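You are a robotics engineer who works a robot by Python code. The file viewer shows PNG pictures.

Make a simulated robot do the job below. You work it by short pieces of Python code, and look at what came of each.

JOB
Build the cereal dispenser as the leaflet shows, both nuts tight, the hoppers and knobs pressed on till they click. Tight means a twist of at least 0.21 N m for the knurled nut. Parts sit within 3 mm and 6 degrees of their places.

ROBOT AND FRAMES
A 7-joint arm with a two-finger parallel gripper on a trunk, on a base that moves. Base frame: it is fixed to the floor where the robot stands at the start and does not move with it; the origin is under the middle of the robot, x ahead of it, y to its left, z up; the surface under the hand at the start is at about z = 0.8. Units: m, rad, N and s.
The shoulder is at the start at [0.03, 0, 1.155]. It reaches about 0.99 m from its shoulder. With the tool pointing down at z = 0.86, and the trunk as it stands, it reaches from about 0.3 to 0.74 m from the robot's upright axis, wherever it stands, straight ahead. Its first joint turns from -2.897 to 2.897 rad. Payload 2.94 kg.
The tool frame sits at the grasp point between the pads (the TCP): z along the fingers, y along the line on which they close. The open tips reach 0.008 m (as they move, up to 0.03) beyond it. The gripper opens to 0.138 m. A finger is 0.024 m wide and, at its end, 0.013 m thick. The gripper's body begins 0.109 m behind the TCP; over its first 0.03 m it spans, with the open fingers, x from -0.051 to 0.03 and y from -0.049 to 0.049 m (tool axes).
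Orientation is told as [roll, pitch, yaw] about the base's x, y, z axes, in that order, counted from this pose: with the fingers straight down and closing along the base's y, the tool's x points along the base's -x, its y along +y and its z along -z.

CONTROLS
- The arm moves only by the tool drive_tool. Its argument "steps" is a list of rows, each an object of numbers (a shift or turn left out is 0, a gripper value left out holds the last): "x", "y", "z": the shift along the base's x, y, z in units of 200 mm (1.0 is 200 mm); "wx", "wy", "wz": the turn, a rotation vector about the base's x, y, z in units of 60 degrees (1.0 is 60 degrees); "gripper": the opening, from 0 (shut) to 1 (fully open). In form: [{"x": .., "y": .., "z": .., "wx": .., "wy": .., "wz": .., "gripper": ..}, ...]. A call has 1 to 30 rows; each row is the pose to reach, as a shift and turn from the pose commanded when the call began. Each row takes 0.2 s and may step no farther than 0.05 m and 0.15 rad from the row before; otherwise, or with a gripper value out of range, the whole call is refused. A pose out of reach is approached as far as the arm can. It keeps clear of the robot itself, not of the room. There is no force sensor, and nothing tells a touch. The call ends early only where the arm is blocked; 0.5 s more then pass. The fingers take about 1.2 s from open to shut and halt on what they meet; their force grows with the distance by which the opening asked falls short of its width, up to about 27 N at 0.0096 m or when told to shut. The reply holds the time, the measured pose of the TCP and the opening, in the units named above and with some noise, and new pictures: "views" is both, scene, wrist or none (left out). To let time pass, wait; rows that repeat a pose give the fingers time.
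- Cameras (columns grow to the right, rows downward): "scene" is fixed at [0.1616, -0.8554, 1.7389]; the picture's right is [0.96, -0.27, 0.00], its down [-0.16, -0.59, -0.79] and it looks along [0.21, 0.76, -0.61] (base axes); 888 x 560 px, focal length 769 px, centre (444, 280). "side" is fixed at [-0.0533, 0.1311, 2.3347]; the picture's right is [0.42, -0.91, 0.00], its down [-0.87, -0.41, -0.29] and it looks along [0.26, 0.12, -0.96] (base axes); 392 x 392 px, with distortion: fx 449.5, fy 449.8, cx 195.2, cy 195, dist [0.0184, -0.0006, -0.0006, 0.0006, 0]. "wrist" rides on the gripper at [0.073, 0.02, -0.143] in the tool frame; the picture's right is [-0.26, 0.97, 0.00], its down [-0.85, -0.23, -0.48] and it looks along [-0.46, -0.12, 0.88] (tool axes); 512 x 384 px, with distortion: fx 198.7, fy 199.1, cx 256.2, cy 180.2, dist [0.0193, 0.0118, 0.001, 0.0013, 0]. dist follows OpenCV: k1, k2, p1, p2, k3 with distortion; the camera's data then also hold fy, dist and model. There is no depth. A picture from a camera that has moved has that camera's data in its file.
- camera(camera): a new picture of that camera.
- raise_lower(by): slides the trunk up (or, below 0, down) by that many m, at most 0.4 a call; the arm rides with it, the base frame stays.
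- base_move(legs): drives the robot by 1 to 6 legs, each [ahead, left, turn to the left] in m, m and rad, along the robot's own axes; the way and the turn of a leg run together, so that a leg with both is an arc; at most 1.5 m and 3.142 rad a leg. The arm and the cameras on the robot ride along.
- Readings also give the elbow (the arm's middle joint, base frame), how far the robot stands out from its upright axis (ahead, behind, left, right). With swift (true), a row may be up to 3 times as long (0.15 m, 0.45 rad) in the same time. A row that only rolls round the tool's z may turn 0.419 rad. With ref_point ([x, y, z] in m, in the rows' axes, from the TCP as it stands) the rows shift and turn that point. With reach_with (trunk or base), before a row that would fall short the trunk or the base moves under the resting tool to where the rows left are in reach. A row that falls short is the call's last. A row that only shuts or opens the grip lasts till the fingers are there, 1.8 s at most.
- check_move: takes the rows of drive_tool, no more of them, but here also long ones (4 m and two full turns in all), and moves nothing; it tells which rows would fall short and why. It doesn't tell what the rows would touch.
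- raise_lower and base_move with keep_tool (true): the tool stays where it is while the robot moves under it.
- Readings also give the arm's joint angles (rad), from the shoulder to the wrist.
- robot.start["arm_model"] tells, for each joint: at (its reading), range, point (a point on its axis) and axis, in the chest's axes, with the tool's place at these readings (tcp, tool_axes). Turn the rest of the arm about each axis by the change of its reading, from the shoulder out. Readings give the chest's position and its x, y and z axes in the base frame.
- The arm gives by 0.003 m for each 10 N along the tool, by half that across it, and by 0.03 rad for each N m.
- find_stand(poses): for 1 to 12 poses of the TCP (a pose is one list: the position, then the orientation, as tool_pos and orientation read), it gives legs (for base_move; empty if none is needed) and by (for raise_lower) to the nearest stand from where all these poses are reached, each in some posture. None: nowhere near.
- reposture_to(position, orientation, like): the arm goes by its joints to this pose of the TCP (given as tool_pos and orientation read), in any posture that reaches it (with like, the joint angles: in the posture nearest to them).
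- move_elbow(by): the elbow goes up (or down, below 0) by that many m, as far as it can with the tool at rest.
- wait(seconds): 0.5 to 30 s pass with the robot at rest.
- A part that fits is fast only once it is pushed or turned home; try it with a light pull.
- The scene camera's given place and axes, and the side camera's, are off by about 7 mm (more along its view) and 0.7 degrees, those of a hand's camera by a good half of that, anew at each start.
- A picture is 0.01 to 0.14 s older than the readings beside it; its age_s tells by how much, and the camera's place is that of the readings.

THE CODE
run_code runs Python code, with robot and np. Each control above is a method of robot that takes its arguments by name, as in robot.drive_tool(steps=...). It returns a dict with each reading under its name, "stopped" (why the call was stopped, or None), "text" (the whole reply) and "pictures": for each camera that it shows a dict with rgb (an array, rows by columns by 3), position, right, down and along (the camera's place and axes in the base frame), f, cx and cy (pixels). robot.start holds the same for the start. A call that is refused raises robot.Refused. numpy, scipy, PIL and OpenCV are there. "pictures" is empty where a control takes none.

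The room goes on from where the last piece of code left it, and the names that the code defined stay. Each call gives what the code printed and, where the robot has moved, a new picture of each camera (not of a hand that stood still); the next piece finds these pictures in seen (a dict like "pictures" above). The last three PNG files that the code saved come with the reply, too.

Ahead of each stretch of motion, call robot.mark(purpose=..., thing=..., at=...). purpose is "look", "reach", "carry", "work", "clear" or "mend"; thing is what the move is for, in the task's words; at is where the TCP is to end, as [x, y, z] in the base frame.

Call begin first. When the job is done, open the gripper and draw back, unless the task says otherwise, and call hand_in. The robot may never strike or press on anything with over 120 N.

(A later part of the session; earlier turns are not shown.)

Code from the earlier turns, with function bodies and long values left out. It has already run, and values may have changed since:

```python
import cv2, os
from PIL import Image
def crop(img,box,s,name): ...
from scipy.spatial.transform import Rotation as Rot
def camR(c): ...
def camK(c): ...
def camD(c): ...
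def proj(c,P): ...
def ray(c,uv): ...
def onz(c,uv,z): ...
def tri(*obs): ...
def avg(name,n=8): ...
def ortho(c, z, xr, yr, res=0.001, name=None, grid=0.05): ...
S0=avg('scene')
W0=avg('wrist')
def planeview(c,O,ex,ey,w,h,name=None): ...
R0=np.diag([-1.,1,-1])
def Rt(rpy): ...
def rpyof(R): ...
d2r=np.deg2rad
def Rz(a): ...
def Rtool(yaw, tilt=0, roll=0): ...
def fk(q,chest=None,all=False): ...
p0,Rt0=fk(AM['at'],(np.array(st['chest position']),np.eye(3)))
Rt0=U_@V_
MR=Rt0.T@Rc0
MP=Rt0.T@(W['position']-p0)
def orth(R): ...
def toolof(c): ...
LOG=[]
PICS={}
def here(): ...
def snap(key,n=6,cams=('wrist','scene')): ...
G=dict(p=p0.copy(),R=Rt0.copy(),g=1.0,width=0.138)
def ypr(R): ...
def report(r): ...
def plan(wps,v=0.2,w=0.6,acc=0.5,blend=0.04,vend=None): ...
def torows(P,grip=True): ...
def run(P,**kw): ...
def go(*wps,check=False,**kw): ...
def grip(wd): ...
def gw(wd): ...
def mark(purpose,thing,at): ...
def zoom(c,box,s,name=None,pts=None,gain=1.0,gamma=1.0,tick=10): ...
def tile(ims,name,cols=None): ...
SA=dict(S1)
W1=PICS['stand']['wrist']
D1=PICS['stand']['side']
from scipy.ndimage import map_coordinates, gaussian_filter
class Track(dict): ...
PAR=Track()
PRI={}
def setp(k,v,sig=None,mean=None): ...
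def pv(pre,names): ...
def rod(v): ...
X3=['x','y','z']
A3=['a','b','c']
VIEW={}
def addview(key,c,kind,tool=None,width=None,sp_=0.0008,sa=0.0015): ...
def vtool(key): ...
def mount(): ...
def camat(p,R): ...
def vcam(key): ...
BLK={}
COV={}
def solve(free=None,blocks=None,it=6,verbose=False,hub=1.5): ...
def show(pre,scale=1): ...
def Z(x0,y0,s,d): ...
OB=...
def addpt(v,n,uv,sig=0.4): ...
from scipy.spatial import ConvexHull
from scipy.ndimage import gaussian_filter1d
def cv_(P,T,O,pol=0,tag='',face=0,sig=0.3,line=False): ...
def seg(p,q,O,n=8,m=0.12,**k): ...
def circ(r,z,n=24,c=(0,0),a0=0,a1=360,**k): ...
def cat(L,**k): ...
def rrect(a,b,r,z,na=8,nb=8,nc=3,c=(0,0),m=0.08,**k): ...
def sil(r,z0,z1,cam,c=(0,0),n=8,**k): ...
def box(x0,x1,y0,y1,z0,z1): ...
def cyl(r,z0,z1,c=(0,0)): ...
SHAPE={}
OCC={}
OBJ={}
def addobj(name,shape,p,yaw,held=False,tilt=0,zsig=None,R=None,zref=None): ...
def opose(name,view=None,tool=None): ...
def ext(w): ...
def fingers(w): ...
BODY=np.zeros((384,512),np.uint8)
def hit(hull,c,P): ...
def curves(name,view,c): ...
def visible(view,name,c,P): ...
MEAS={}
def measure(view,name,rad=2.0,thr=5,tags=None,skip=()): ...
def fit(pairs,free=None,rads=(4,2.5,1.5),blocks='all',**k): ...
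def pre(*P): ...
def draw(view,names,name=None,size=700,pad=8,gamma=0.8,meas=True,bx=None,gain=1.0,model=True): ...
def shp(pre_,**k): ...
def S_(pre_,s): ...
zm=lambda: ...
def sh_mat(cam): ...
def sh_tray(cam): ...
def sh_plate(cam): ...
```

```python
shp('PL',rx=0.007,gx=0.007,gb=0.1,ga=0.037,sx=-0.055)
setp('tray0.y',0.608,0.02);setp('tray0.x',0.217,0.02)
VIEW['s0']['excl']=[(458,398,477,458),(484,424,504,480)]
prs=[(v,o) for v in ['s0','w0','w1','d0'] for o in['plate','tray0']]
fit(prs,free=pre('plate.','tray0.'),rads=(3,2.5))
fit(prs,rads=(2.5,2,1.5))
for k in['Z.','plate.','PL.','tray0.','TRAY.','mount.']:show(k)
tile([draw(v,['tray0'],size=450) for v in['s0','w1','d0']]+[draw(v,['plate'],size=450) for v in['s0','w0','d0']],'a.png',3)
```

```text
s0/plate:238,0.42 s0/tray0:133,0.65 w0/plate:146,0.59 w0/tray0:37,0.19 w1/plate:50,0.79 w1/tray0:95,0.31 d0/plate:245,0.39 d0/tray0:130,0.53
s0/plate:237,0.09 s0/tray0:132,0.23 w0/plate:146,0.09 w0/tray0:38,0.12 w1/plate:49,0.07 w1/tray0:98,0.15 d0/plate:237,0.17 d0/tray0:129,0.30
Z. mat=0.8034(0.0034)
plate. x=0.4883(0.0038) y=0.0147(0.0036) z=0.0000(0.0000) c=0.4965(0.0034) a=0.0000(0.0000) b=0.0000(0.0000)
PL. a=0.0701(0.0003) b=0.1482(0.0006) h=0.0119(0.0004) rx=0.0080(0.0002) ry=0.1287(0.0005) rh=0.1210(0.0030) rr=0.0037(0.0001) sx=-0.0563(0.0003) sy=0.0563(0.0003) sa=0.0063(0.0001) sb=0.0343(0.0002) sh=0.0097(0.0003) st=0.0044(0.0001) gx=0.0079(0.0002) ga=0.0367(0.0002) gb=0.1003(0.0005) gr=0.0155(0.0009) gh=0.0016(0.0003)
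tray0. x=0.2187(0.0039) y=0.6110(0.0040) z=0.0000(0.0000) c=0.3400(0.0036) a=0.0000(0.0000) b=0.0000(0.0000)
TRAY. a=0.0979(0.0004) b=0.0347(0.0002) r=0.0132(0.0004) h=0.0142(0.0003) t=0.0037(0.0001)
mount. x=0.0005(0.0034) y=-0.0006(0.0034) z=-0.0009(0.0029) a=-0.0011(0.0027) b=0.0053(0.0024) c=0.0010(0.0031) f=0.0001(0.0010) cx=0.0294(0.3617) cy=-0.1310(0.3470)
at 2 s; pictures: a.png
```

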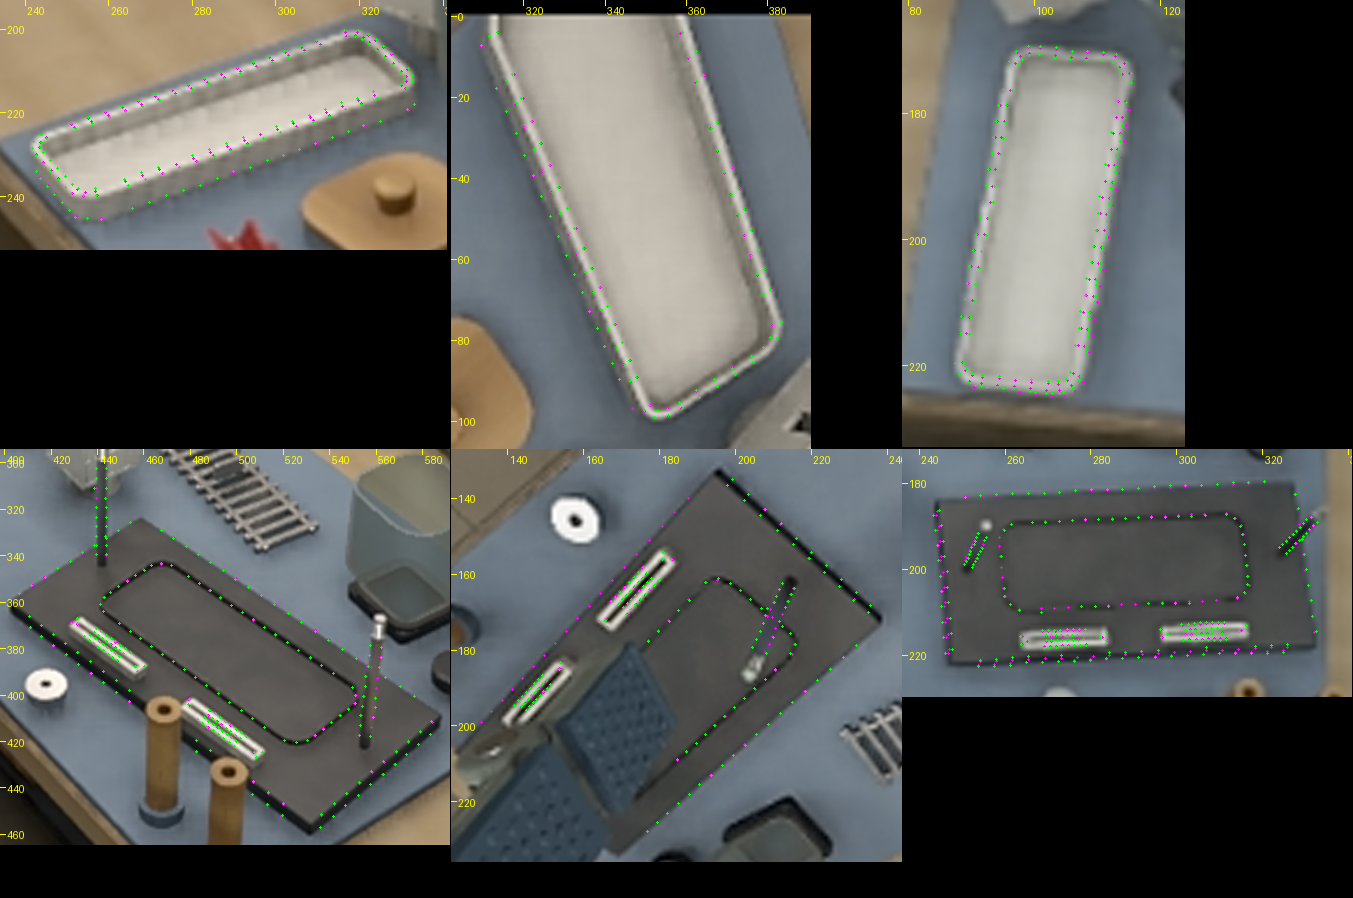

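```python
G['p']=np.array([0.2882,0.4102,1.1205]);G['R']=Rt0.copy()
def look(key,objs=(),n=6,scene=True,side=False):
    cams=('wrist',)+(('scene',) if scene else ())+(('side',) if side else ())
    s=snap(key,n,cams);r=G['last']
    pc,Rc=s['tool'];ch=(np.array(r['chest position']),orth(np.array(r['chest axes']).T));pf,Rf=fk(r['joint angles'],ch);Rf=orth(Rf)
    pm=(pc+np.array(r['tool_pos'])+pf)/3
    Rm=orth(Rc+Rt(r['orientation'])+Rf)
    s['est']=dict(cam=(pc,Rc),read=(np.array(r['tool_pos']),Rt(r['orientation'])),fk=(pf,Rf),cmd=(G['p'].copy(),G['R'].copy()))
    addview(key,s['wrist'],'wrist',(pm,Rm),G['width']);VIEW[key]['objs']=list(objs)
    for cm,suf in(('scene','S'),('side','D')):
        if cm in s: addview(key+suf,s[cm],cm);VIEW[key+suf]['tk']=key;VIEW[key+suf]['objs']=list(objs)
    print(key,' '.join('%s %s %s'%(k,((v[0]-G['p'])*1000).round(1),np.rad2deg(Rot.from_matrix(v[1]@G['R'].T).as_rotvec()).round(2)) for k,v in s['est'].items() if k!='cmd'))
    return s
p,R=opose('tray0');yw=np.rad2deg(PAR['tray0.c'])
mark('reach','drip tray',[p[0],p[1],0.833])
go(dict(p=[p[0]+0.005,p[1]-0.01,0.99],R=Rtool(yw),g=gw(0.1)),dict(p=[p[0],p[1],0.90]),v=0.22,blend=0.08)
s=look('t1')
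```

```text
t 4.6 stop None | p [0.2202 0.6127 0.901 ] ypr [19.32  0.06  0.19] | err mm [1.5 1.7 1. ] deg [ 0.2   0.   -0.16] | w 0.1004 | q [-1.114, 0.702, -0.052, 1.696, 0.049, 0.742, 0.7] chest z 1.1546
t1 cam [1.5 1.7 1. ] [ 0.2   0.   -0.16] read [1.4 0.7 1.3] [ 0.27 -0.09 -0.23] fk [0.3 0.9 1.3] [ 0.14 -0.1  -0.1 ]
at 5 s; pictures: scene, wrist, side
```

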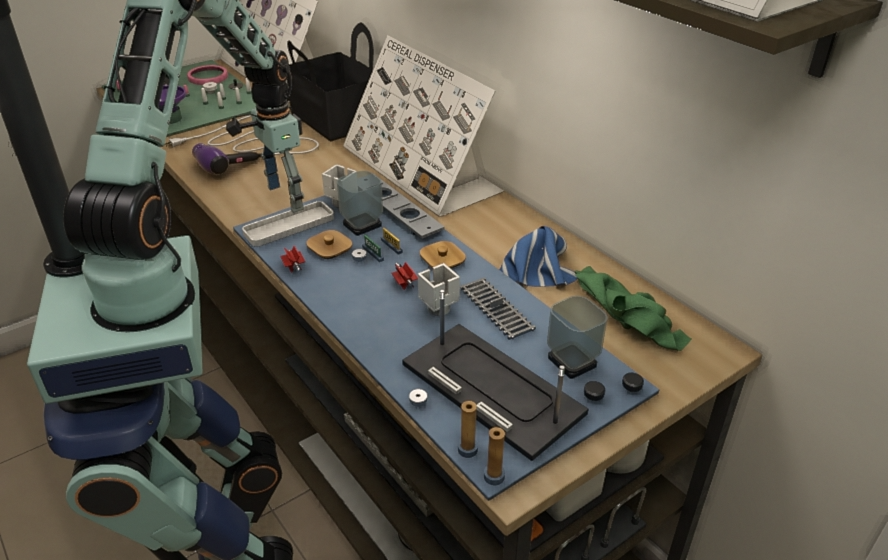

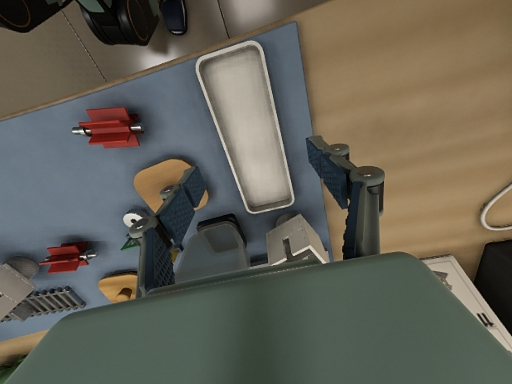

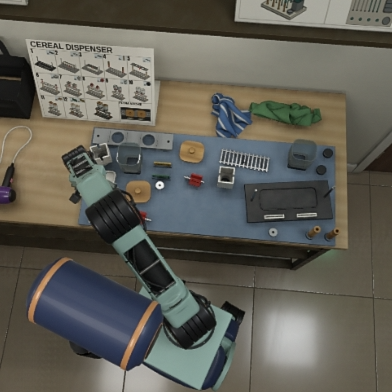

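```python
fit([('t1','tray0')],free=pre('t1.'),rads=(4,2.5))
VIEW['s0']['excl']+= [(300,150,470,235)] if False else []
prs=[(v,o) for v in ['s0','w0','w1','d0'] for o in['plate','tray0']]+[('t1','tray0')]
fit(prs,rads=(2,1.5))
for k in['Z.','plate.','PL.','tray0.','TRAY.','mount.','t1.']:show(k)
def fpts(w,e=None):
    e=ext(w) if e is None else e
    return np.array([[x,s*w/2,z] for s in(1,-1) for x in(.012,-.012) for z in np.linspace(e,e-.03,4)])
tp,tR=vtool('t1')
a=zoom(vcam('t1'),(120,20,400,280),3.2,None,[(proj(vcam('t1'),fpts(0.1004)@tR.T+tp),(255,0,0)),(MEAS['e:t1:tray0'][1],(0,255,0))],gamma=0.6,tick=20)
b=zoom(vcam('t1S'),(240,140,330,225),7,None,[(proj(vcam('t1S'),fpts(0.1004)@tR.T+tp),(255,0,0))],gamma=0.7)
tile([a,b],'a.png')
zoom(vcam('t1'),(60,95,160,160),10,'b.png',gamma=0.8)
```

```text
t1/tray0:108,0.22
s0/plate:236,0.09 s0/tray0:131,0.28 w0/plate:144,0.09 w0/tray0:38,0.09 w1/plate:52,0.06 w1/tray0:98,0.08 d0/plate:237,0.17 d0/tray0:129,0.35 t1/tray0:108,0.09
Z. mat=0.8058(0.0031)
plate. x=0.4873(0.0032) y=0.0165(0.0031) z=0.0000(0.0000) c=0.4954(0.0030) a=0.0000(0.0000) b=0.0000(0.0000)
PL. a=0.0698(0.0002) b=0.1476(0.0005) h=0.0118(0.0004) rx=0.0080(0.0002) ry=0.1281(0.0004) rh=0.1210(0.0030) rr=0.0037(0.0001) sx=-0.0560(0.0002) sy=0.0560(0.0002) sa=0.0062(0.0001) sb=0.0342(0.0002) sh=0.0096(0.0003) st=0.0044(0.0001) gx=0.0079(0.0002) ga=0.0366(0.0002) gb=0.1000(0.0004) gr=0.0154(0.0009) gh=0.0016(0.0003)
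tray0. x=0.2194(0.0029) y=0.6102(0.0029) z=0.0000(0.0000) c=0.3383(0.0032) a=0.0000(0.0000) b=0.0000(0.0000)
TRAY. a=0.0974(0.0003) b=0.0343(0.0001) r=0.0127(0.0002) h=0.0144(0.0003) t=0.0033(0.0001)
mount. x=-0.0000(0.0028) y=0.0002(0.0028) z=-0.0006(0.0029) a=-0.0005(0.0022) b=0.0045(0.0022) c=0.0018(0.0026) f=-0.0001(0.0010) cx=0.0188(0.3371) cy=-0.1810(0.3344)
t1. x=-0.0003(0.0007) y=0.0000(0.0007) z=-0.0008(0.0006) a=-0.0002(0.0015) b=0.0006(0.0014) c=0.0001(0.0012)
at 5 s; pictures: a.png, b.png
```

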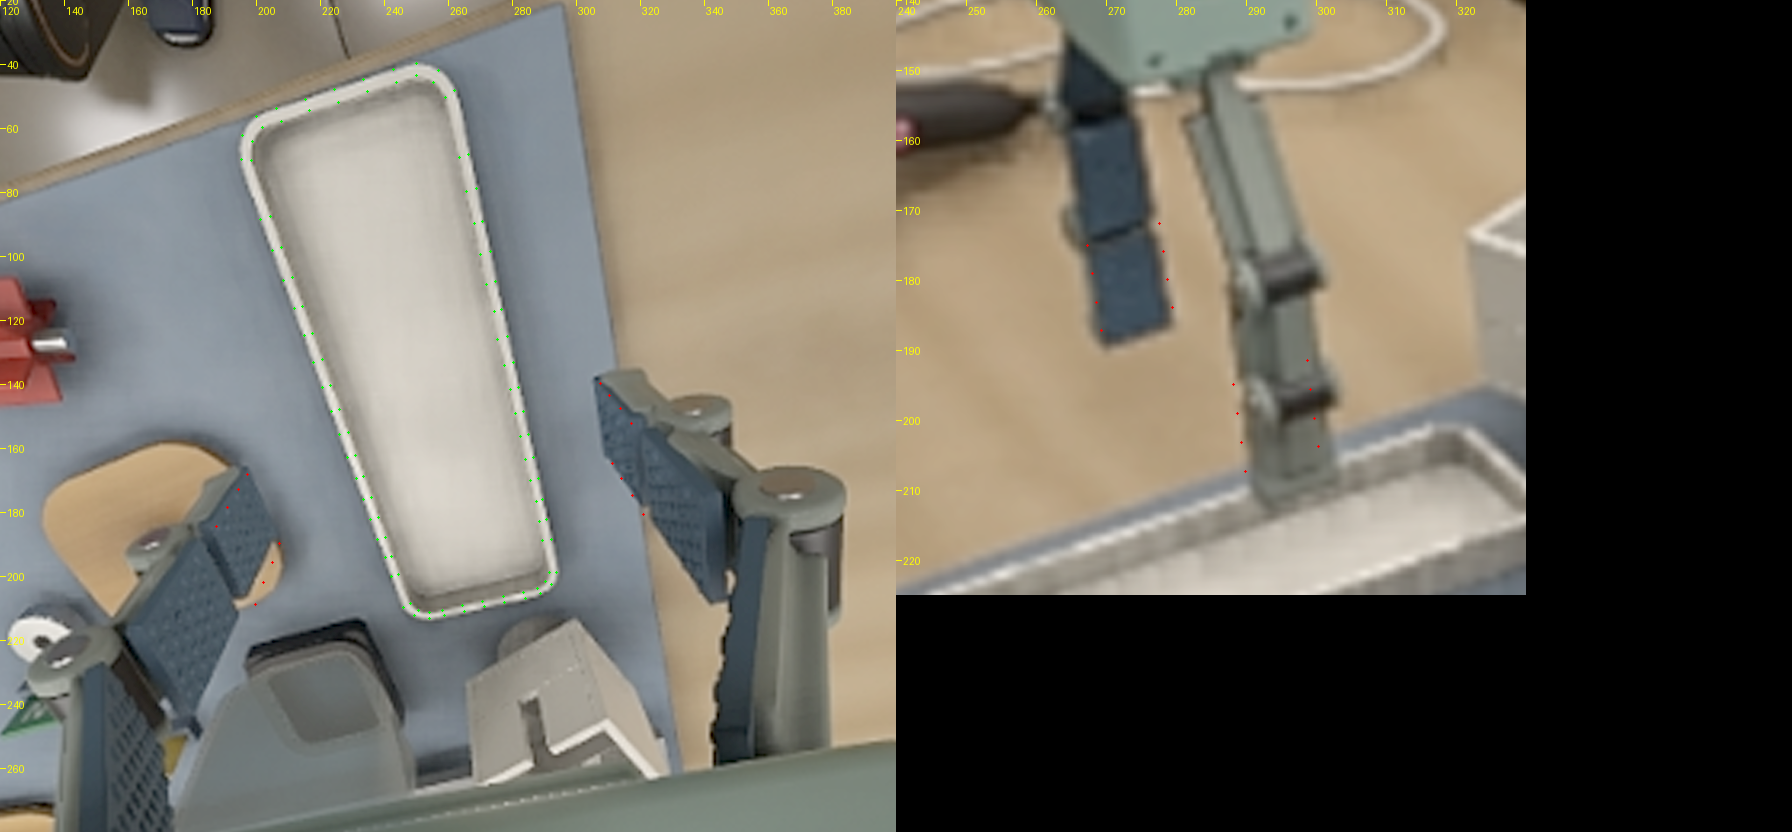

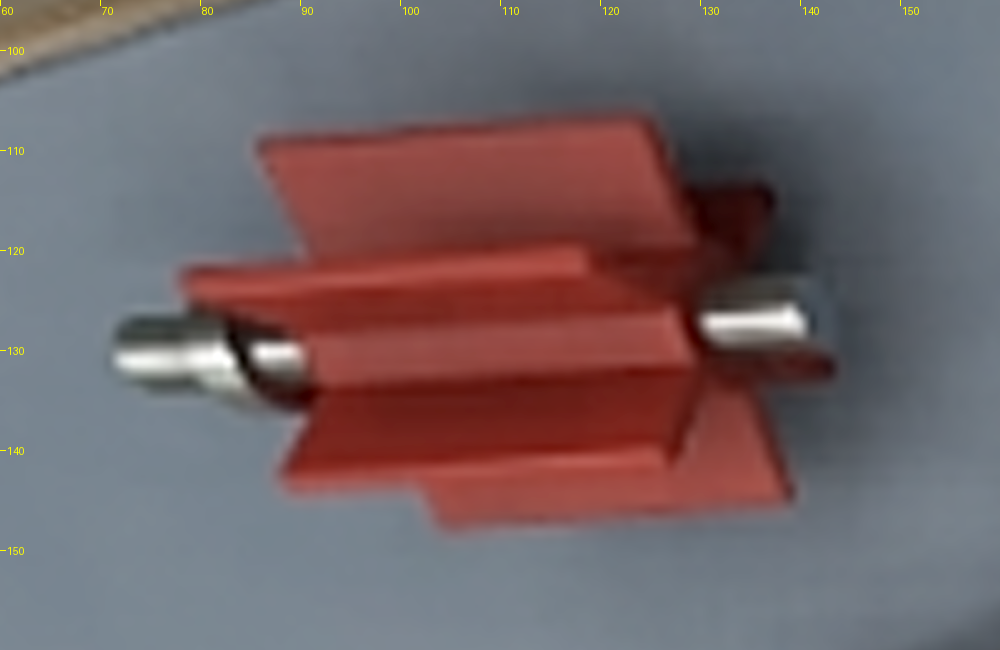

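```python
shp('FG',x=(0.012,0.0005))
def addfing(key,w,esig=0.003,e=None):
    n='fg_'+key;setp(n+'.e',ext(w) if e is None else e,esig);setp(n+'.w',w,0.0004)
    def sh(cam,n=n):
        e,w=S_(n,'e w');x=PAR['FG.x'];L=[]
        for s in(1,-1):
            if s*cam[1]>w/2: continue
            y=s*w/2;L+=[seg((-x,y,e),(x,y,e),(0,0,1),7,0.15,pol=-1,tag='tip'),seg((-x,y,e-.027),(-x,y,e),(-1,0,0),7,0.1,pol=-1,tag='far')]
            if abs(cam[0])>0.3 or True: L+=[seg((x,y,e-.027),(x,y,e),(1,0,0),7,0.1,pol=-1,tag='near',sig=0.6)]
        return L
    SHAPE[n]=sh;OBJ[n]=dict(shape=n,held=True,R=np.eye(3),zref=None,nofinger=True)
    for a in X3+A3:setp(n+'.'+a,0,0)
    return n
_vis=visible
def visible(view,name,c,P):
    if OBJ[name].get('nofinger'):
        uv=proj(c,P);return (uv[:,0]>3)&(uv[:,1]>3)
    return _vis(view,name,c,P)
addfing('w0',0.138,0.0004,0.008);addfing('t1',0.1004)
VIEW['s00']=dict(c=S0,kind='scene',tk='w0');VIEW['s0']['tk']='w1';VIEW['w0']['width']=VIEW['w1']['width']=0.138
ims=[]
for v,o in[('w0','fg_w0'),('t1','fg_t1')]:
    ims+=[draw(v,[o],size=450,bx=b,gamma=0.55) for b in ([(150,165,200,230),(320,125,370,190)] if v=='w0' else [(170,155,220,220),(295,125,345,190)])]
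ims+=[draw(v,[o],size=450,pad=10,gamma=0.6) for v,o in[('s00','fg_w0'),('s0','fg_w0')]]
tile(ims,'a.png',4)
```

```text
at 5 s; pictures: a.png
```

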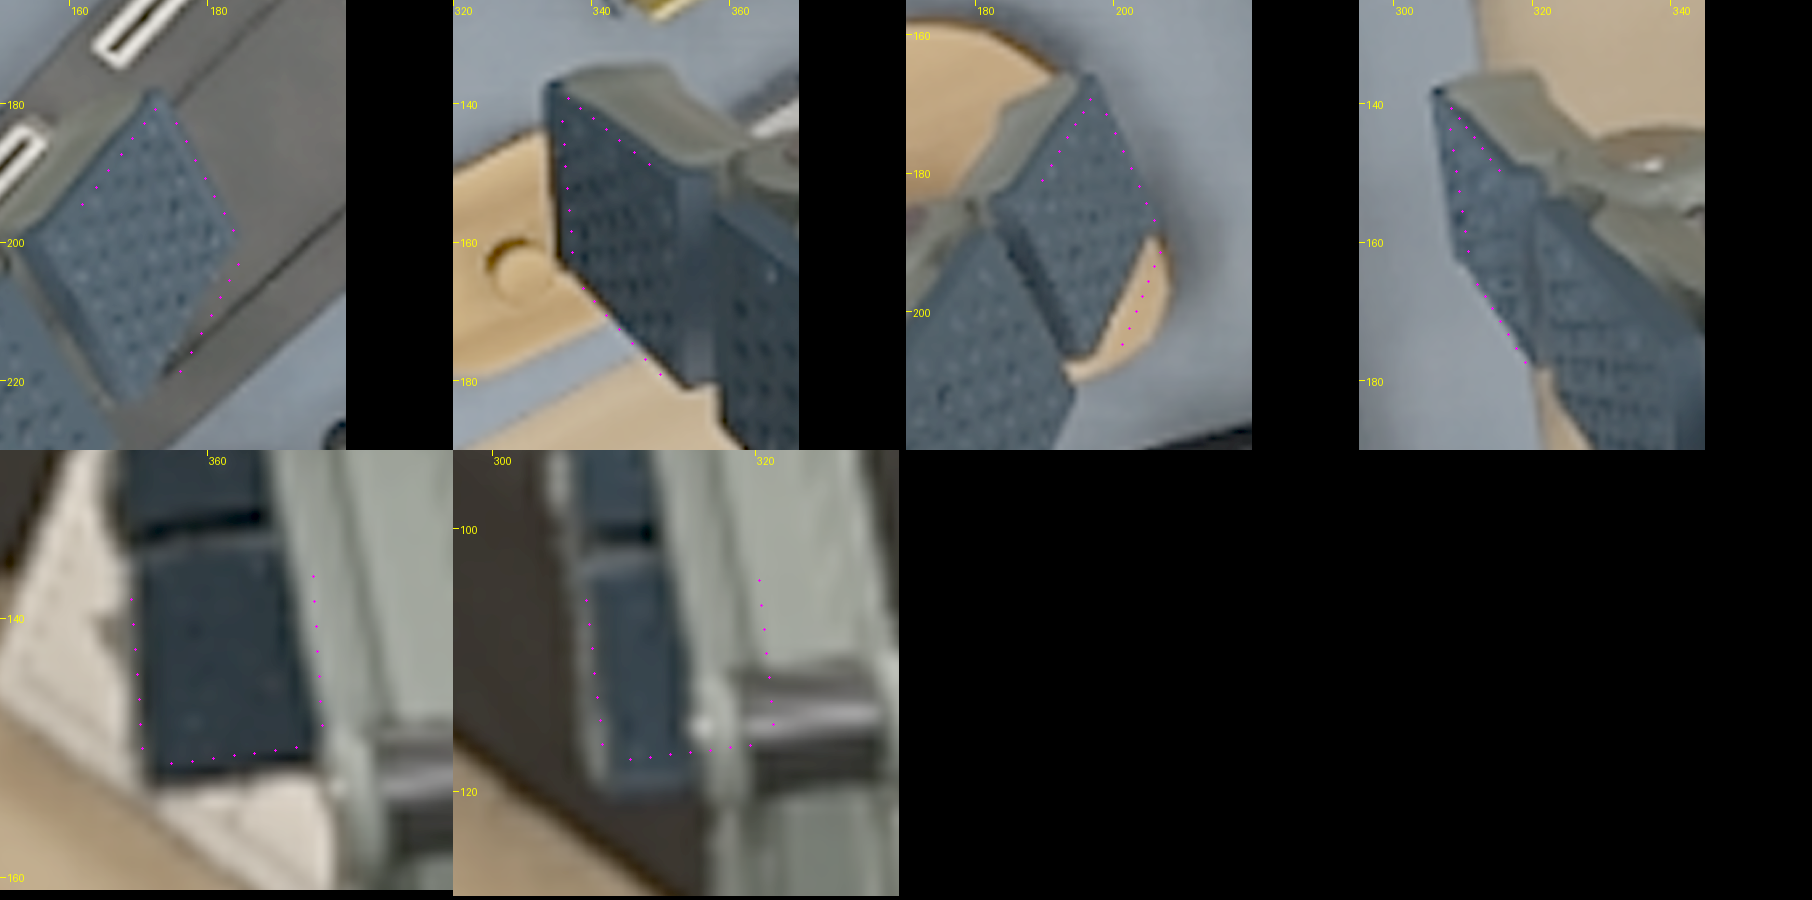

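```python
def addpt2(v,n,fn,uv,sig=0.4):
    BLK['pt:%s:%s'%(v,n)]=lambda:(proj(vcam(v),fn())-np.array(uv))/sig
def fcorner(v,n,sx,sy):
    def f():
        tp,tR=vtool(VIEW[v].get('tk',v));return tp+tR@np.array([sx*PAR['FG.x'],sy*PAR[n+'.w']/2,PAR[n+'.e']])
    return f
q=450/65
tmp=[('w0','fg_w0',1,-1,(150+156/q,165+88/q)),('w0','fg_w0',-1,-1,(150+238/q,165+232/q)),('w0','fg_w0',1,1,(320+(545-453)/q,125+84/q)),('w0','fg_w0',-1,1,(320+(556-453)/q,125+264/q)),
('t1','fg_t1',1,-1,(170+(1091-906)/q,155+72/q)),('t1','fg_t1',-1,-1,(170+(1159-906)/q,155+226/q)),('t1','fg_t1',1,1,(295+(1432-1359)/q,125+90/q)),('t1','fg_t1',-1,1,(295+(1453-1359)/q,125+256/q))]
for v,n,sx,sy,uv in tmp:addpt2(v,'f%d%d'%(sx,sy),fcorner(v,n,sx,sy),uv,0.6)
solve(verbose=True)
for v,o in[('w0','fg_w0'),('w1','fg_w0'),('t1','fg_t1')]: measure(v,o,2,tags=('tip','far'))
for v,o in[('s00','fg_w0'),('t1S','fg_t1')]: measure(v,o,3)
solve(verbose=True)
for v,o in[('w0','fg_w0'),('w1','fg_w0'),('t1','fg_t1')]: measure(v,o,1.5,tags=('tip','far'))
for v,o in[('s00','fg_w0'),('t1S','fg_t1')]: measure(v,o,2)
for v,n,sx,sy,uv in tmp:print(BLK['pt:%s:f%d%d'%(v,sx,sy)]().round(1),end=' ')
solve(verbose=True)
for k in['Z.','plate.','tray0.','mount.','t1.','fg_t1.','fg_w0.','FG.']:show(k)
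ims=[]
for v,o in[('w0','fg_w0'),('t1','fg_t1')]:
    ims+=[draw(v,[o],size=350,bx=b,gamma=0.55) for b in ([(150,165,200,230),(320,125,370,190)] if v=='w0' else [(170,155,220,220),(295,125,345,190)])]
ims+=[draw(v,[o],size=350,pad=10,gamma=0.6) for v,o in[('s00','fg_w0'),('t1S','fg_t1')]]
tile(ims,'a.png',4)
```

```text
n 1353 med|r| 0.32 free 161
n 1472 med|r| 0.32 free 161
[ 0.5 -1.9] [ 0.  -0.1] [-1.5 -2.8] [-0.2 -1.6] [ 0.3 -1.4] [-0.1 -2.9] [-1.2 -2.7] [ 0. -2.] n 1466 med|r| 0.32 free 161
Z. mat=0.8097(0.0009)
plate. x=0.4876(0.0011) y=0.0193(0.0011) z=0.0000(0.0000) c=0.4948(0.0016) a=0.0000(0.0000) b=0.0000(0.0000)
tray0. x=0.2207(0.0006) y=0.6117(0.0007) z=0.0000(0.0000) c=0.3382(0.0020) a=0.0000(0.0000) b=0.0000(0.0000)
mount. x=-0.0020(0.0004) y=0.0009(0.0004) z=-0.0038(0.0006) a=0.0016(0.0018) b=0.0048(0.0018) c=0.0029(0.0010) f=-0.0004(0.0009) cx=-0.3026(0.3052) cy=-0.1557(0.3047)
t1. x=0.0002(0.0006) y=-0.0003(0.0006) z=-0.0006(0.0006) a=-0.0003(0.0015) b=0.0003(0.0013) c=-0.0002(0.0012)
fg_t1. e=0.0226(0.0005) w=0.1009(0.0002) x=0.0000(0.0000) y=0.0000(0.0000) z=0.0000(0.0000) a=0.0000(0.0000) b=0.0000(0.0000) c=0.0000(0.0000)
fg_w0. e=0.0080(0.0004) w=0.1381(0.0003) x=0.0000(0.0000) y=0.0000(0.0000) z=0.0000(0.0000) a=0.0000(0.0000) b=0.0000(0.0000) c=0.0000(0.0000)
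FG. x=0.0120(0.0001)
at 5 s; pictures: a.png
```

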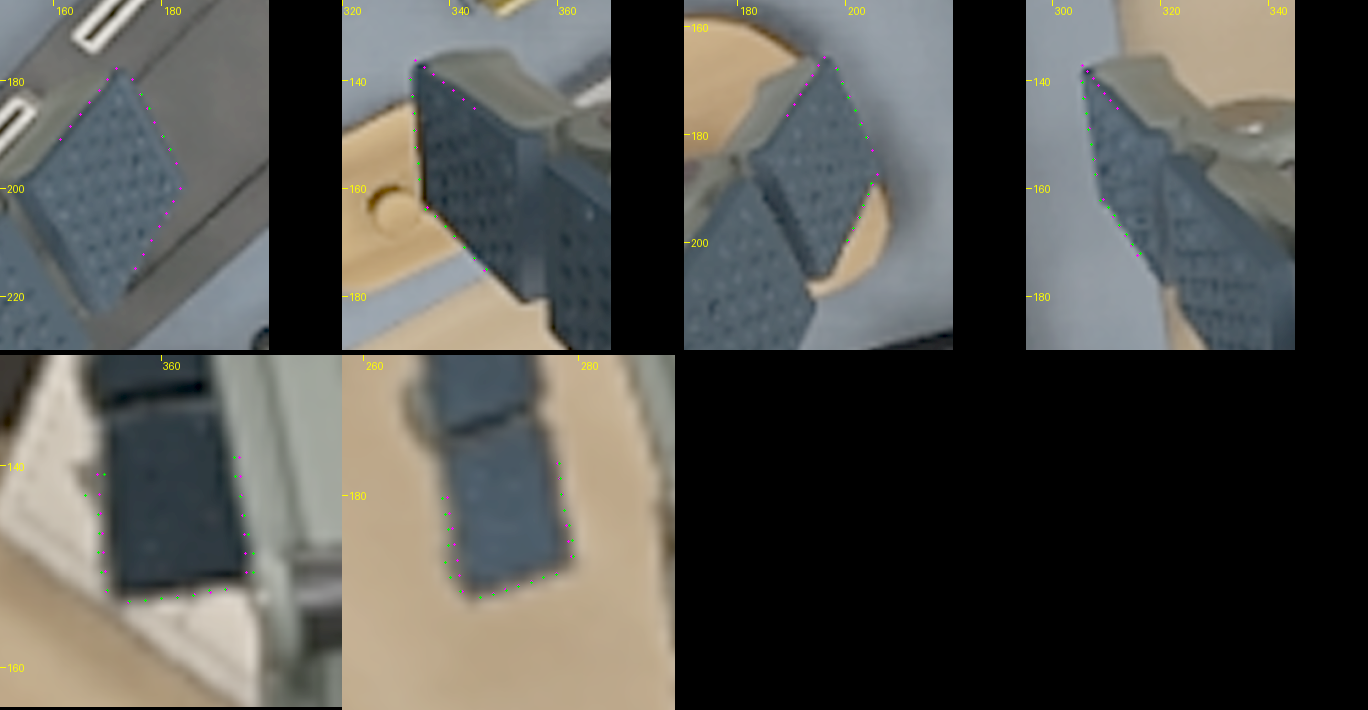

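```python
for v,n,sx,sy,uv in tmp:BLK.pop('pt:%s:f%d%d'%(v,sx,sy))
solve();show('Z.');show('tray0.');show('mount.')
def off(key):
    # commanded minus true pose, from the fitted view
    tp,tR=vtool(key);pc,Rc=PICS[key]['est']['cmd'];return pc-tp,Rc@tR.T
dp,dR=off('t1');print(dp)
p,R=opose('tray0');yw=np.rad2deg(PAR['tray0.c'])
mark('reach','drip tray',[p[0],p[1],zm()+0.034])
go(dict(p=np.array([p[0],p[1],zm()+0.034])+dp,R=dR@Rtool(yw),g=gw(0.085)),v=0.1)
grip(0.05)
s=look('t2')
```

```text
Z. mat=0.8096(0.0009)
tray0. x=0.2211(0.0006) y=0.6119(0.0007) z=0.0000(0.0000) c=0.3380(0.0020) a=0.0000(0.0000) b=0.0000(0.0000)
mount. x=-0.0026(0.0004) y=0.0009(0.0004) z=-0.0039(0.0006) a=0.0022(0.0018) b=0.0047(0.0018) c=0.0031(0.0010) f=-0.0005(0.0009) cx=-0.3193(0.3058) cy=-0.1177(0.3048)
[-0.0012 -0.0008 -0.0006]
t 6.0 stop None | p [0.2215 0.61   0.8489] ypr [19.36  0.04 -1.36] | err mm [ 1.6 -1.1  5.9] deg [-1.08 -0.52 -0.19] | w 0.0867 | q [-1.124, 0.819, -0.059, 1.667, 0.04, 0.675, 0.712] chest z 1.1549
t 7.5 stop None | p [0.2203 0.6119 0.8413] ypr [19.62 -0.14 -0.44] | err mm [ 0.4  0.9 -1.7] deg [-0.27 -0.04  0.07] | w 0.0497 | q [-1.11, 0.819, -0.045, 1.681, 0.049, 0.648, 0.696] chest z 1.1534
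t2 cam [ 0.4  0.9 -1.7] [-0.27 -0.04  0.07] read [-0.7 -0.1  0. ] [-0.21 -0.11  0.05] fk [-0.1  0.7 -0.4] [-0.18 -0.05  0.17]
at 8 s; pictures: scene, wrist, side
```

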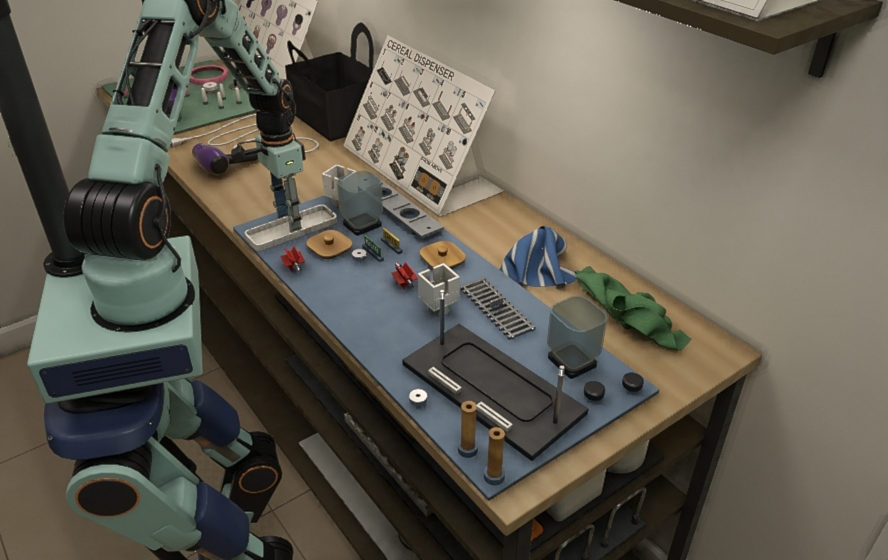

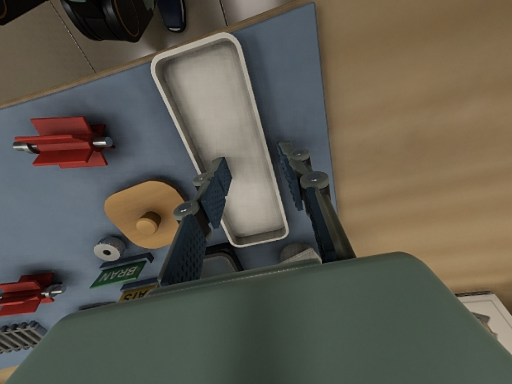

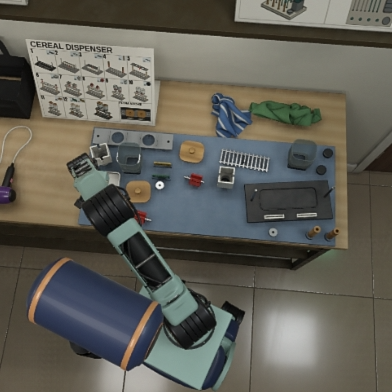

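```python
p,R=opose('tray0')
addobj('tray1','tray',p+R@[0,-0.014,0]-[0,0,zm()],19.4,zsig=0.003,zref=zm,tilt=0.05)
prs=[('t2','tray1'),('t2S','tray1')]
fit(prs,free=pre('tray1.'),rads=(5,3,2))
addfing('t2',0.0497)
for rad in(3,1.5):
    measure('t2','fg_t2',rad,tags=('tip','far'));solve(pre('fg_t2'))
show('tray1.');show('fg_t2.')
tp,tR=vtool('t2');p1,R1=opose('tray1');print('tray in tool',tR.T@(p1-tp),'moved',R.T@(p1-p))
tile([draw('t2',['tray1','fg_t2'],size=750,pad=30),draw('t2S',['tray1','fg_t2'],size=750,pad=20)],'a.png')
print(G['last']['text'])
```

```text
t2/tray1:57,0.07 t2S/tray1:121,0.33
tray1. x=0.2247(0.0000) y=0.5945(0.0001) z=-0.0001(0.0001) c=0.3502(0.0013) a=-0.0053(0.0027) b=-0.0021(0.0016)
fg_t2. e=0.0301(0.0006) w=0.0505(0.0002) x=0.0000(0.0000) y=0.0000(0.0000) z=0.0000(0.0000) a=0.0000(0.0000) b=0.0000(0.0000) c=0.0000(0.0000)
tray in tool [ 0.001  -0.0175  0.0329] moved [-0.0024 -0.0176 -0.0001]
time_s: 7.5
tool_pos: [0.2192, 0.6109, 0.843]
orientation: [-0.007, 0.001, 0.342]
grip_width: 0.0497
joint angles: [-1.11, 0.819, -0.045, 1.681, 0.049, 0.648, 0.696]
elbow: [0.0997, 0.4043, 1.3754]
joints allow a turn about the tool's z of: [2.967, -4.538]
trunk travel left (down, up): [-0.375, 0.079]
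robot x, y, heading: [-0.0601, 0.1561, 0.002]
stands out: [0.332, 0.283, 0.515, 0.283]
chest position: [-0.0583, 0.1528, 1.1534]
chest axes: [[1.0, 0.0002, 0.0], [-0.0002, 1.0, -0.0002], [0.0, 0.0002, 1.0]]
at 8 s; pictures: a.png
```

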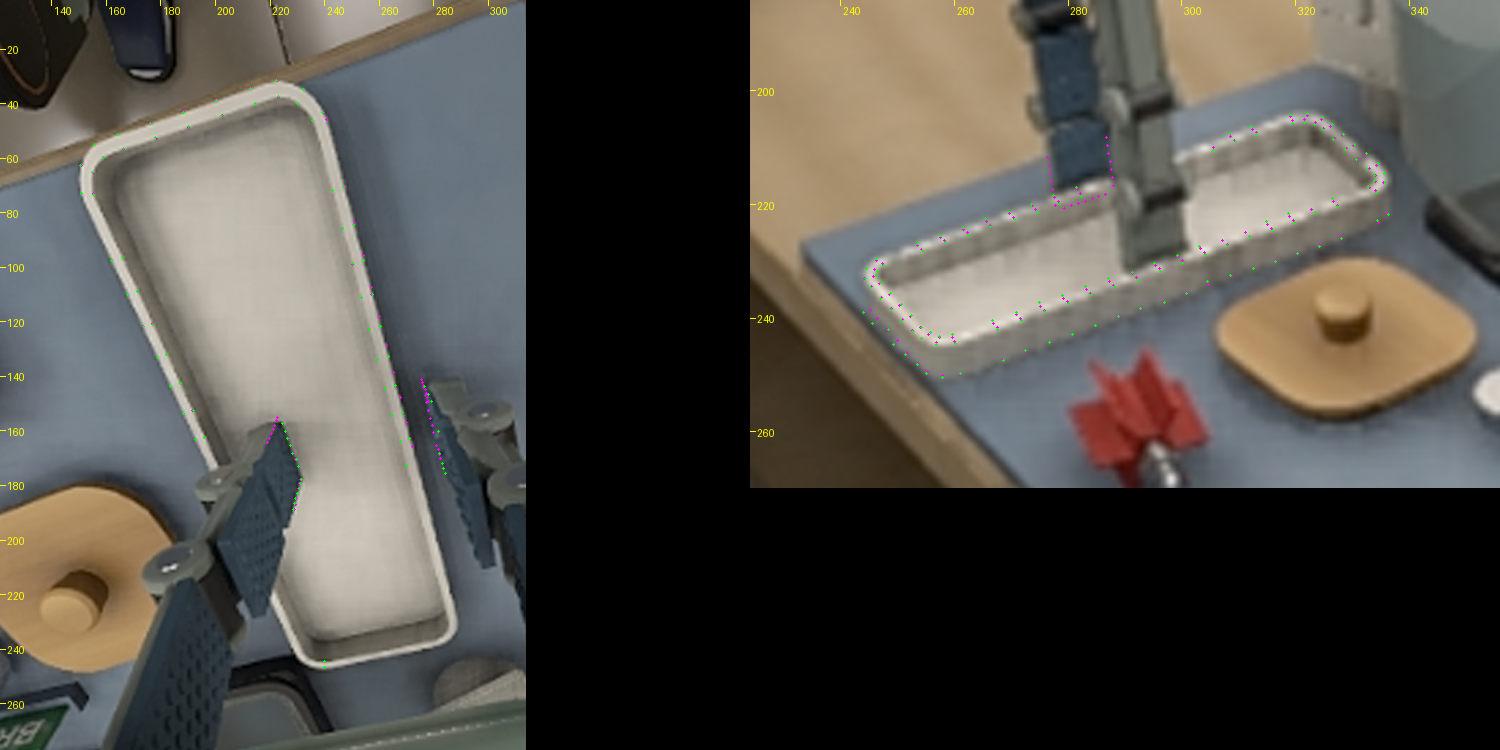

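```python
for l in LOG: print(l[0],l[3],l[4],l[5],l[6],'cmd',l[8],ypr(l[9]).round(2),'fk',fk(l[5],(np.array(l[6]),np.array(l[7]).T))[0])
sv=dict(G);G['p'],G['R'],G['g']=LOG[1][8],LOG[1][9],gw(0.1)
P=plan([dict(p=LOG[2][8],R=LOG[2][9],g=gw(0.085))],v=0.1)
for r_ in torows(P):print({k:round(v,4) for k,v in r_.items()})
G.update(sv)
tp,tR=vtool('t1');print(tR.T@(opose('tray0')[0]-tp))
```

```text
2.1 [0.2877, 0.4099, 1.1207] [0.0, 0.0, 0.0] [-0.927, 0.122, -0.264, 1.883, 0.035, 1.141, 0.651] [-0.0587, 0.1526, 1.1546] cmd [0.2888 0.4094 1.1196] [-0.05 -0.15 -0.07] fk [0.2883 0.4107 1.1211]
4.6 [0.2201, 0.6117, 0.9013] [0.004, -0.003, 0.336] [-1.114, 0.702, -0.052, 1.696, 0.049, 0.742, 0.7] [-0.059, 0.1531, 1.1546] cmd [0.2187 0.611  0.9   ] [19.48 -0.    0.  ] fk [0.219  0.6118 0.9013]
6.0 [0.221, 0.6095, 0.85] [-0.027, 0.0, 0.338] [-1.124, 0.819, -0.059, 1.667, 0.04, 0.675, 0.712] [-0.0608, 0.1516, 1.1549] cmd [0.2199 0.611  0.843 ] [19.55 -0.09 -0.17] fk [0.2194 0.6102 0.8485]
7.5 [0.2192, 0.6109, 0.843] [-0.007, 0.001, 0.342] [-1.11, 0.819, -0.045, 1.681, 0.049, 0.648, 0.696] [-0.0583, 0.1528, 1.1534] cmd [0.2199 0.611  0.843 ] [19.55 -0.09 -0.17] fk [0.2198 0.6118 0.8425]
{'x': 0.0013, 'y': 0.0, 'z': -0.0618, 'wx': -0.0007, 'wy': 0.0001, 'wz': 0.0003, 'gripper': 0.7011}
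{'x': 0.0033, 'y': 0.0001, 'z': -0.1555, 'wx': -0.0017, 'wy': 0.0003, 'wz': 0.0006, 'gripper': 0.6654}
{'x': 0.0051, 'y': 0.0002, 'z': -0.245, 'wx': -0.0027, 'wy': 0.0004, 'wz': 0.001, 'gripper': 0.6312}
{'x': 0.006, 'y': 0.0002, 'z': -0.2852, 'wx': -0.0031, 'wy': 0.0005, 'wz': 0.0012, 'gripper': 0.6159}
[-0.001  -0.0006  0.091 ]
at 8 s; pictures: none, as the robot has not moved
```

```python
fit([('t2','mat'),('t1','mat'),('s0','mat'),('w0','mat'),('w1','mat'),('d0','mat')],free=pre('mat.','MAT.'),rads=(4,3,2))
dp,dR=off('t2');p,R=opose('tray1');yw=np.rad2deg(PAR['tray1.c'])
tgt=p+Rz(yw)@[0,0.0327,0];tgt[2]=zm()+0.036
mark('mend','drip tray',tgt)
go(dict(p=tgt+dp,R=dR@Rtool(yw),g=gw(0.03)),v=0.04)
grip(0)
s=look('t3')
```

```text
t2/mat:19,0.45 t1/mat:25,0.54 s0/mat:61,0.70 w0/mat:69,0.29 w1/mat:86,0.30 d0/mat:85,0.33
t 8.6 stop None | p [0.2148 0.626  0.8475] ypr [19.62  0.22  0.1 ] | err mm [1.2 1.3 1.2] deg [-0.06 -0.24 -0.35] | w 0.0302 | q [-1.131, 0.826, -0.045, 1.653, 0.051, 0.66, 0.717] chest z 1.1536
t 9.3 stop None | p [0.2142 0.6263 0.8468] ypr [20.2   0.19  0.14] | err mm [0.6 1.6 0.5] deg [-0.03 -0.2   0.23] | w 0.0027 | q [-1.129, 0.826, -0.042, 1.653, 0.049, 0.66, 0.71] chest z 1.1536
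t3 cam [0.6 1.6 0.5] [-0.03 -0.2   0.23] read [ 0.7 -0.5  0.8] [-0.03 -0.24  0.2 ] fk [-0.   0.8 -0.4] [-0.05 -0.21  0.19]
at 9 s; pictures: scene, wrist, side
```

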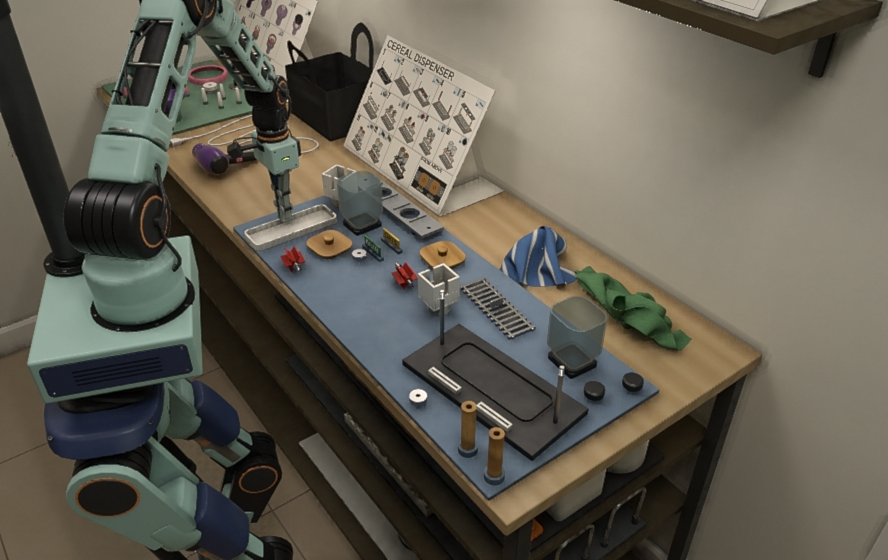

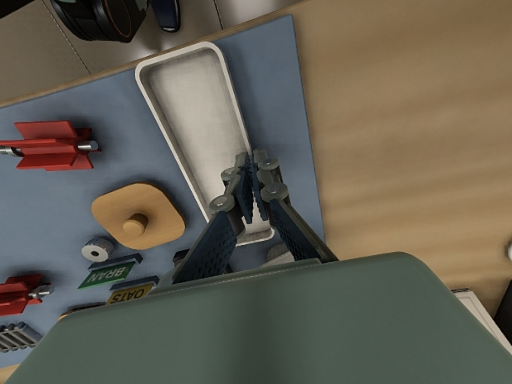

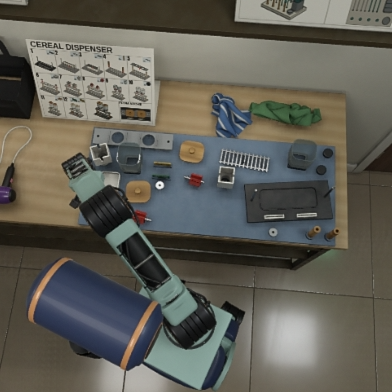

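```python
def pl(x,y,z):
    p,R=opose('plate');return p+R@np.array([x,y,z+PAR['PL.h']])
def pyaw(): return np.rad2deg(PAR['plate.c'])
Rg=Rtool(pyaw()-90);tgt=pl(PAR['PL.gx']+0.0327,0,0.036)
mark('carry','drip tray',tgt)
go(dict(p=[G['p'][0],G['p'][1],1.005]),dict(p=[tgt[0],tgt[1],1.005],R=Rg),dict(p=tgt+[0,0,0.015]),v=0.22,blend=0.04)
s=look('t4',side=True)
```

```text
t 14.8 stop None | p [0.5229 0.0397 0.8726] ypr [-61.87   0.09   0.07] | err mm [-0.7  1.1  0.3] deg [-0.05 -0.11 -0.21] | w 0.0027 | q [-0.093, 0.895, -0.447, 1.513, 0.469, 0.84, 0.557] chest z 1.1539
t4 cam [-0.7  1.1  0.3] [-0.05 -0.11 -0.21] read [-1.1 -0.3  1.6] [-0.15 -0.08 -0.16] fk [ 0.1 -0.5  0.3] [-0.06 -0.08 -0.27]
at 15 s; pictures: scene, wrist, side
```

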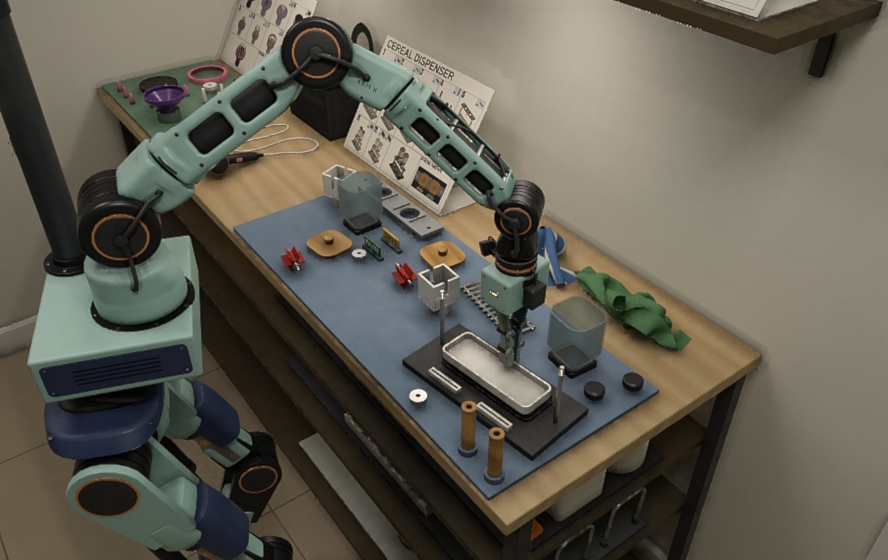

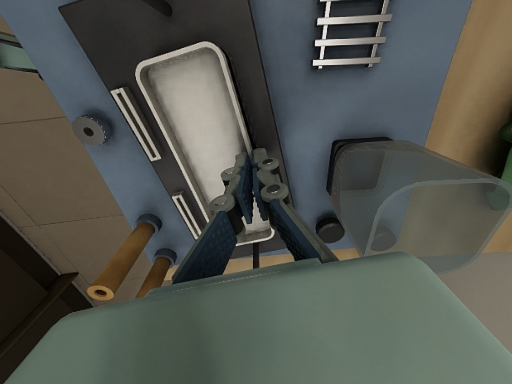

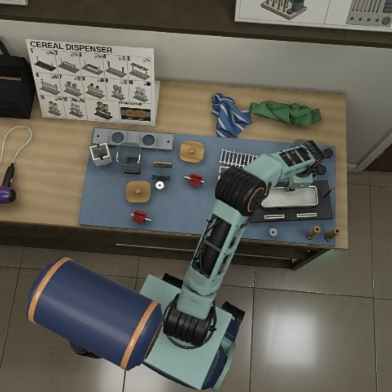

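```python
def addheld(name,shape,p,yaw=0,tilt=0.03,R=None,ps=0.004):
    addobj(name,shape,p,yaw,held=True,tilt=tilt,R=R0 if R is None else R,zsig=ps)
    for a in 'xy':PRI[name+'.'+a]=(PRI[name+'.'+a][0],ps)
def fixyaw(n): PRI[n+'.c']=(PAR[n+'.c'],0)
shp('NUT',r=0.015,h=0.014,ri=(0.0035,0.001))
def sh_nut(cam):
    r,h,ri=S_('NUT','r h ri');return [circ(r,h,24,tag='top',sig=0.5),circ(ri,h,12,pol=-1,tag='hole')]
SHAPE['nut']=sh_nut;OCC['nut']=lambda s:[] if s else [cyl(.015,0,.014)]
shp('SL',r=(0.011,0.001),h=0.098,ri=(0.0048,0.001))
def sh_sl(cam):
    r,h,ri=S_('SL','r h ri');return [circ(r,h,20,pol=0,tag='top',sig=0.4),circ(ri,h,12,pol=-1,tag='hole'),sil(r,0.018,h-0.003,cam,n=12,tag='sil',sig=0.4)]
SHAPE['sleeve']=sh_sl;OCC['sleeve']=lambda s:[] if s else [cyl(.012,0,.098)]
shp('KN',r=0.0175,h=0.018)
def sh_kn(cam):
    r,h=S_('KN','r h');return [circ(r,h,24,face=-1,pol=-1,tag='top'),circ(r,h,24,face=1,pol=1,tag='topn',sig=0.6),circ(r,0.002,24,face=1,pol=-1,tag='bot',sig=1.0)]
SHAPE['knob']=sh_kn;OCC['knob']=lambda s:[] if s else [cyl(.0175,0,.018)]
for n,sh_,k in[('nut1','nut','nut1'),('nut2','nut','nut2'),('sl1','sleeve','sl1'),('sl2','sleeve','sl2'),('kn1','knob','k1'),('kn2','knob','k2')]:
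    addobj(n,sh_,(PAR['P%s.x'%k],PAR['P%s.y'%k],0),0,zsig=0,zref=zm);fixyaw(n)
addheld('trayH','tray',(0,-0.0327,0.036))
VIEW['t4']['objs']=VIEW['t4S']['objs']=['trayH','sl1','sl2'];VIEW['s0']['objs']=VIEW['w0']['objs']=VIEW['w1']['objs']=['sl1','sl2']
fit([('t4','trayH'),('t4S','trayH'),('t3','trayH')],free=pre('trayH.'),rads=(4,2.5))
fit([('t4','plate')],free=pre('t4.'),rads=(4,2.5))
small=[(v,o) for v in['s0','w0','w1','t4'] for o in['nut1','sl1','sl2']]+[(v,'nut2') for v in['s0','w0','w1','t2','t3']]+[('s0','kn1'),('s0','kn2'),('t4','kn1'),('d0','kn1'),('d0','kn2')]
fit(small,free=pre('nut','sl','kn','NUT','SL','KN'),rads=(3,2))
prs=small+[('t4','trayH'),('t4S','trayH'),('t3','trayH'),('t4','plate'),('t4','mat'),('t3','mat'),('t2','mat'),('t1','mat'),('s0','mat'),('w0','mat'),('w1','mat')]
fit(prs,rads=(2,1.5))
for k in['Z.','plate.','PL.','trayH.','TRAY.','mount.','t4.','NUT.','SL.','KN.']:show(k)
def rel(name,view,frame='plate'):
    p,R=opose(name,view);q,Q=opose(frame);return Q.T@(p-q)-[0,0,PAR['PL.h']],Rot.from_matrix(Q.T@R).as_euler('ZYX',degrees=True)
print(rel('trayH','t4'))
draw('t4',['trayH','plate','nut1','sl1','sl2','kn1'],'a.png',size=1200,bx=(50,0,400,310),gamma=0.7)
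```

```text
t4/trayH:62,0.18 t4S/trayH:119,0.20 t3/trayH:62,0.13
t4/plate:68,0.31
s0/nut1:36,0.29 w0/nut1:36,0.10 w0/sl1:56,0.11 w0/sl2:46,0.09 w1/nut1:36,0.07 w1/sl1:56,0.07 w1/sl2:42,0.13 t4/nut1:35,0.30 t4/sl1:8,0.19 s0/nut2:36,0.13 w0/nut2:36,0.10 w1/nut2:36,0.05 t2/nut2:18,0.80 t3/nut2:36,0.20 s0/kn1:34,0.37 s0/kn2:33,0.27 d0/kn1:31,0.14 d0/kn2:31,0.15
s0/nut1:36,0.29 w0/nut1:36,0.13 w0/sl1:56,0.12 w0/sl2:46,0.07 w1/nut1:36,0.08 w1/sl1:56,0.07 w1/sl2:42,0.11 t4/nut1:36,0.28 t4/sl1:8,0.16 s0/nut2:36,0.16 w0/nut2:36,0.10 w1/nut2:36,0.12 t2/nut2:18,0.08 t3/nut2:36,0.11 s0/kn1:32,0.22 s0/kn2:32,0.19 d0/kn1:31,0.13 d0/kn2:31,0.13 t4/trayH:62,0.12 t4S/trayH:119,0.19 t3/trayH:62,0.11 t4/plate:67,0.11 t4/mat:8,0.10 t3/mat:19,0.29 t2/mat:18,0.35 t1/mat:26,0.22 s0/mat:61,0.52 w0/mat:66,0.23 w1/mat:85,0.25
Z. mat=0.8092(0.0007)
plate. x=0.4881(0.0006) y=0.0186(0.0006) z=0.0000(0.0000) c=0.4936(0.0012) a=0.0000(0.0000) b=0.0000(0.0000)
PL. a=0.0698(0.0001) b=0.1476(0.0002) h=0.0116(0.0003) rx=0.0079(0.0001) ry=0.1280(0.0002) rh=0.1210(0.0030) rr=0.0037(0.0001) sx=-0.0560(0.0001) sy=0.0560(0.0001) sa=0.0060(0.0001) sb=0.0339(0.0001) sh=0.0097(0.0002) st=0.0041(0.0001) gx=0.0079(0.0002) ga=0.0366(0.0001) gb=0.0999(0.0003) gr=0.0153(0.0009) gh=0.0016(0.0003)
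trayH. x=0.0004(0.0002) y=-0.0325(0.0001) z=0.0368(0.0006) c=-0.0030(0.0015) a=0.0064(0.0028) b=0.0041(0.0019)
TRAY. a=0.0972(0.0001) b=0.0342(0.0001) r=0.0124(0.0001) h=0.0153(0.0002) t=0.0032(0.0000)
mount. x=-0.0025(0.0003) y=0.0014(0.0003) z=-0.0039(0.0005) a=0.0031(0.0013) b=0.0019(0.0011) c=0.0031(0.0009) f=0.0000(0.0009) cx=-0.3443(0.2215) cy=-0.4762(0.2510)
t4. x=-0.0002(0.0006) y=0.0002(0.0006) z=-0.0010(0.0004) a=-0.0003(0.0013) b=-0.0002(0.0011) c=0.0011(0.0011)
NUT. r=0.0142(0.0001) h=0.0136(0.0002) ri=0.0040(0.0001)
SL. r=0.0108(0.0001) h=0.0948(0.0005) ri=0.0045(0.0001)
KN. r=0.0167(0.0001) h=0.0173(0.0005)
(array([0.0078, 0.0018, 0.0145]), array([-90.2685,   0.0906,   0.4035]))
at 15 s; pictures: a.png
```

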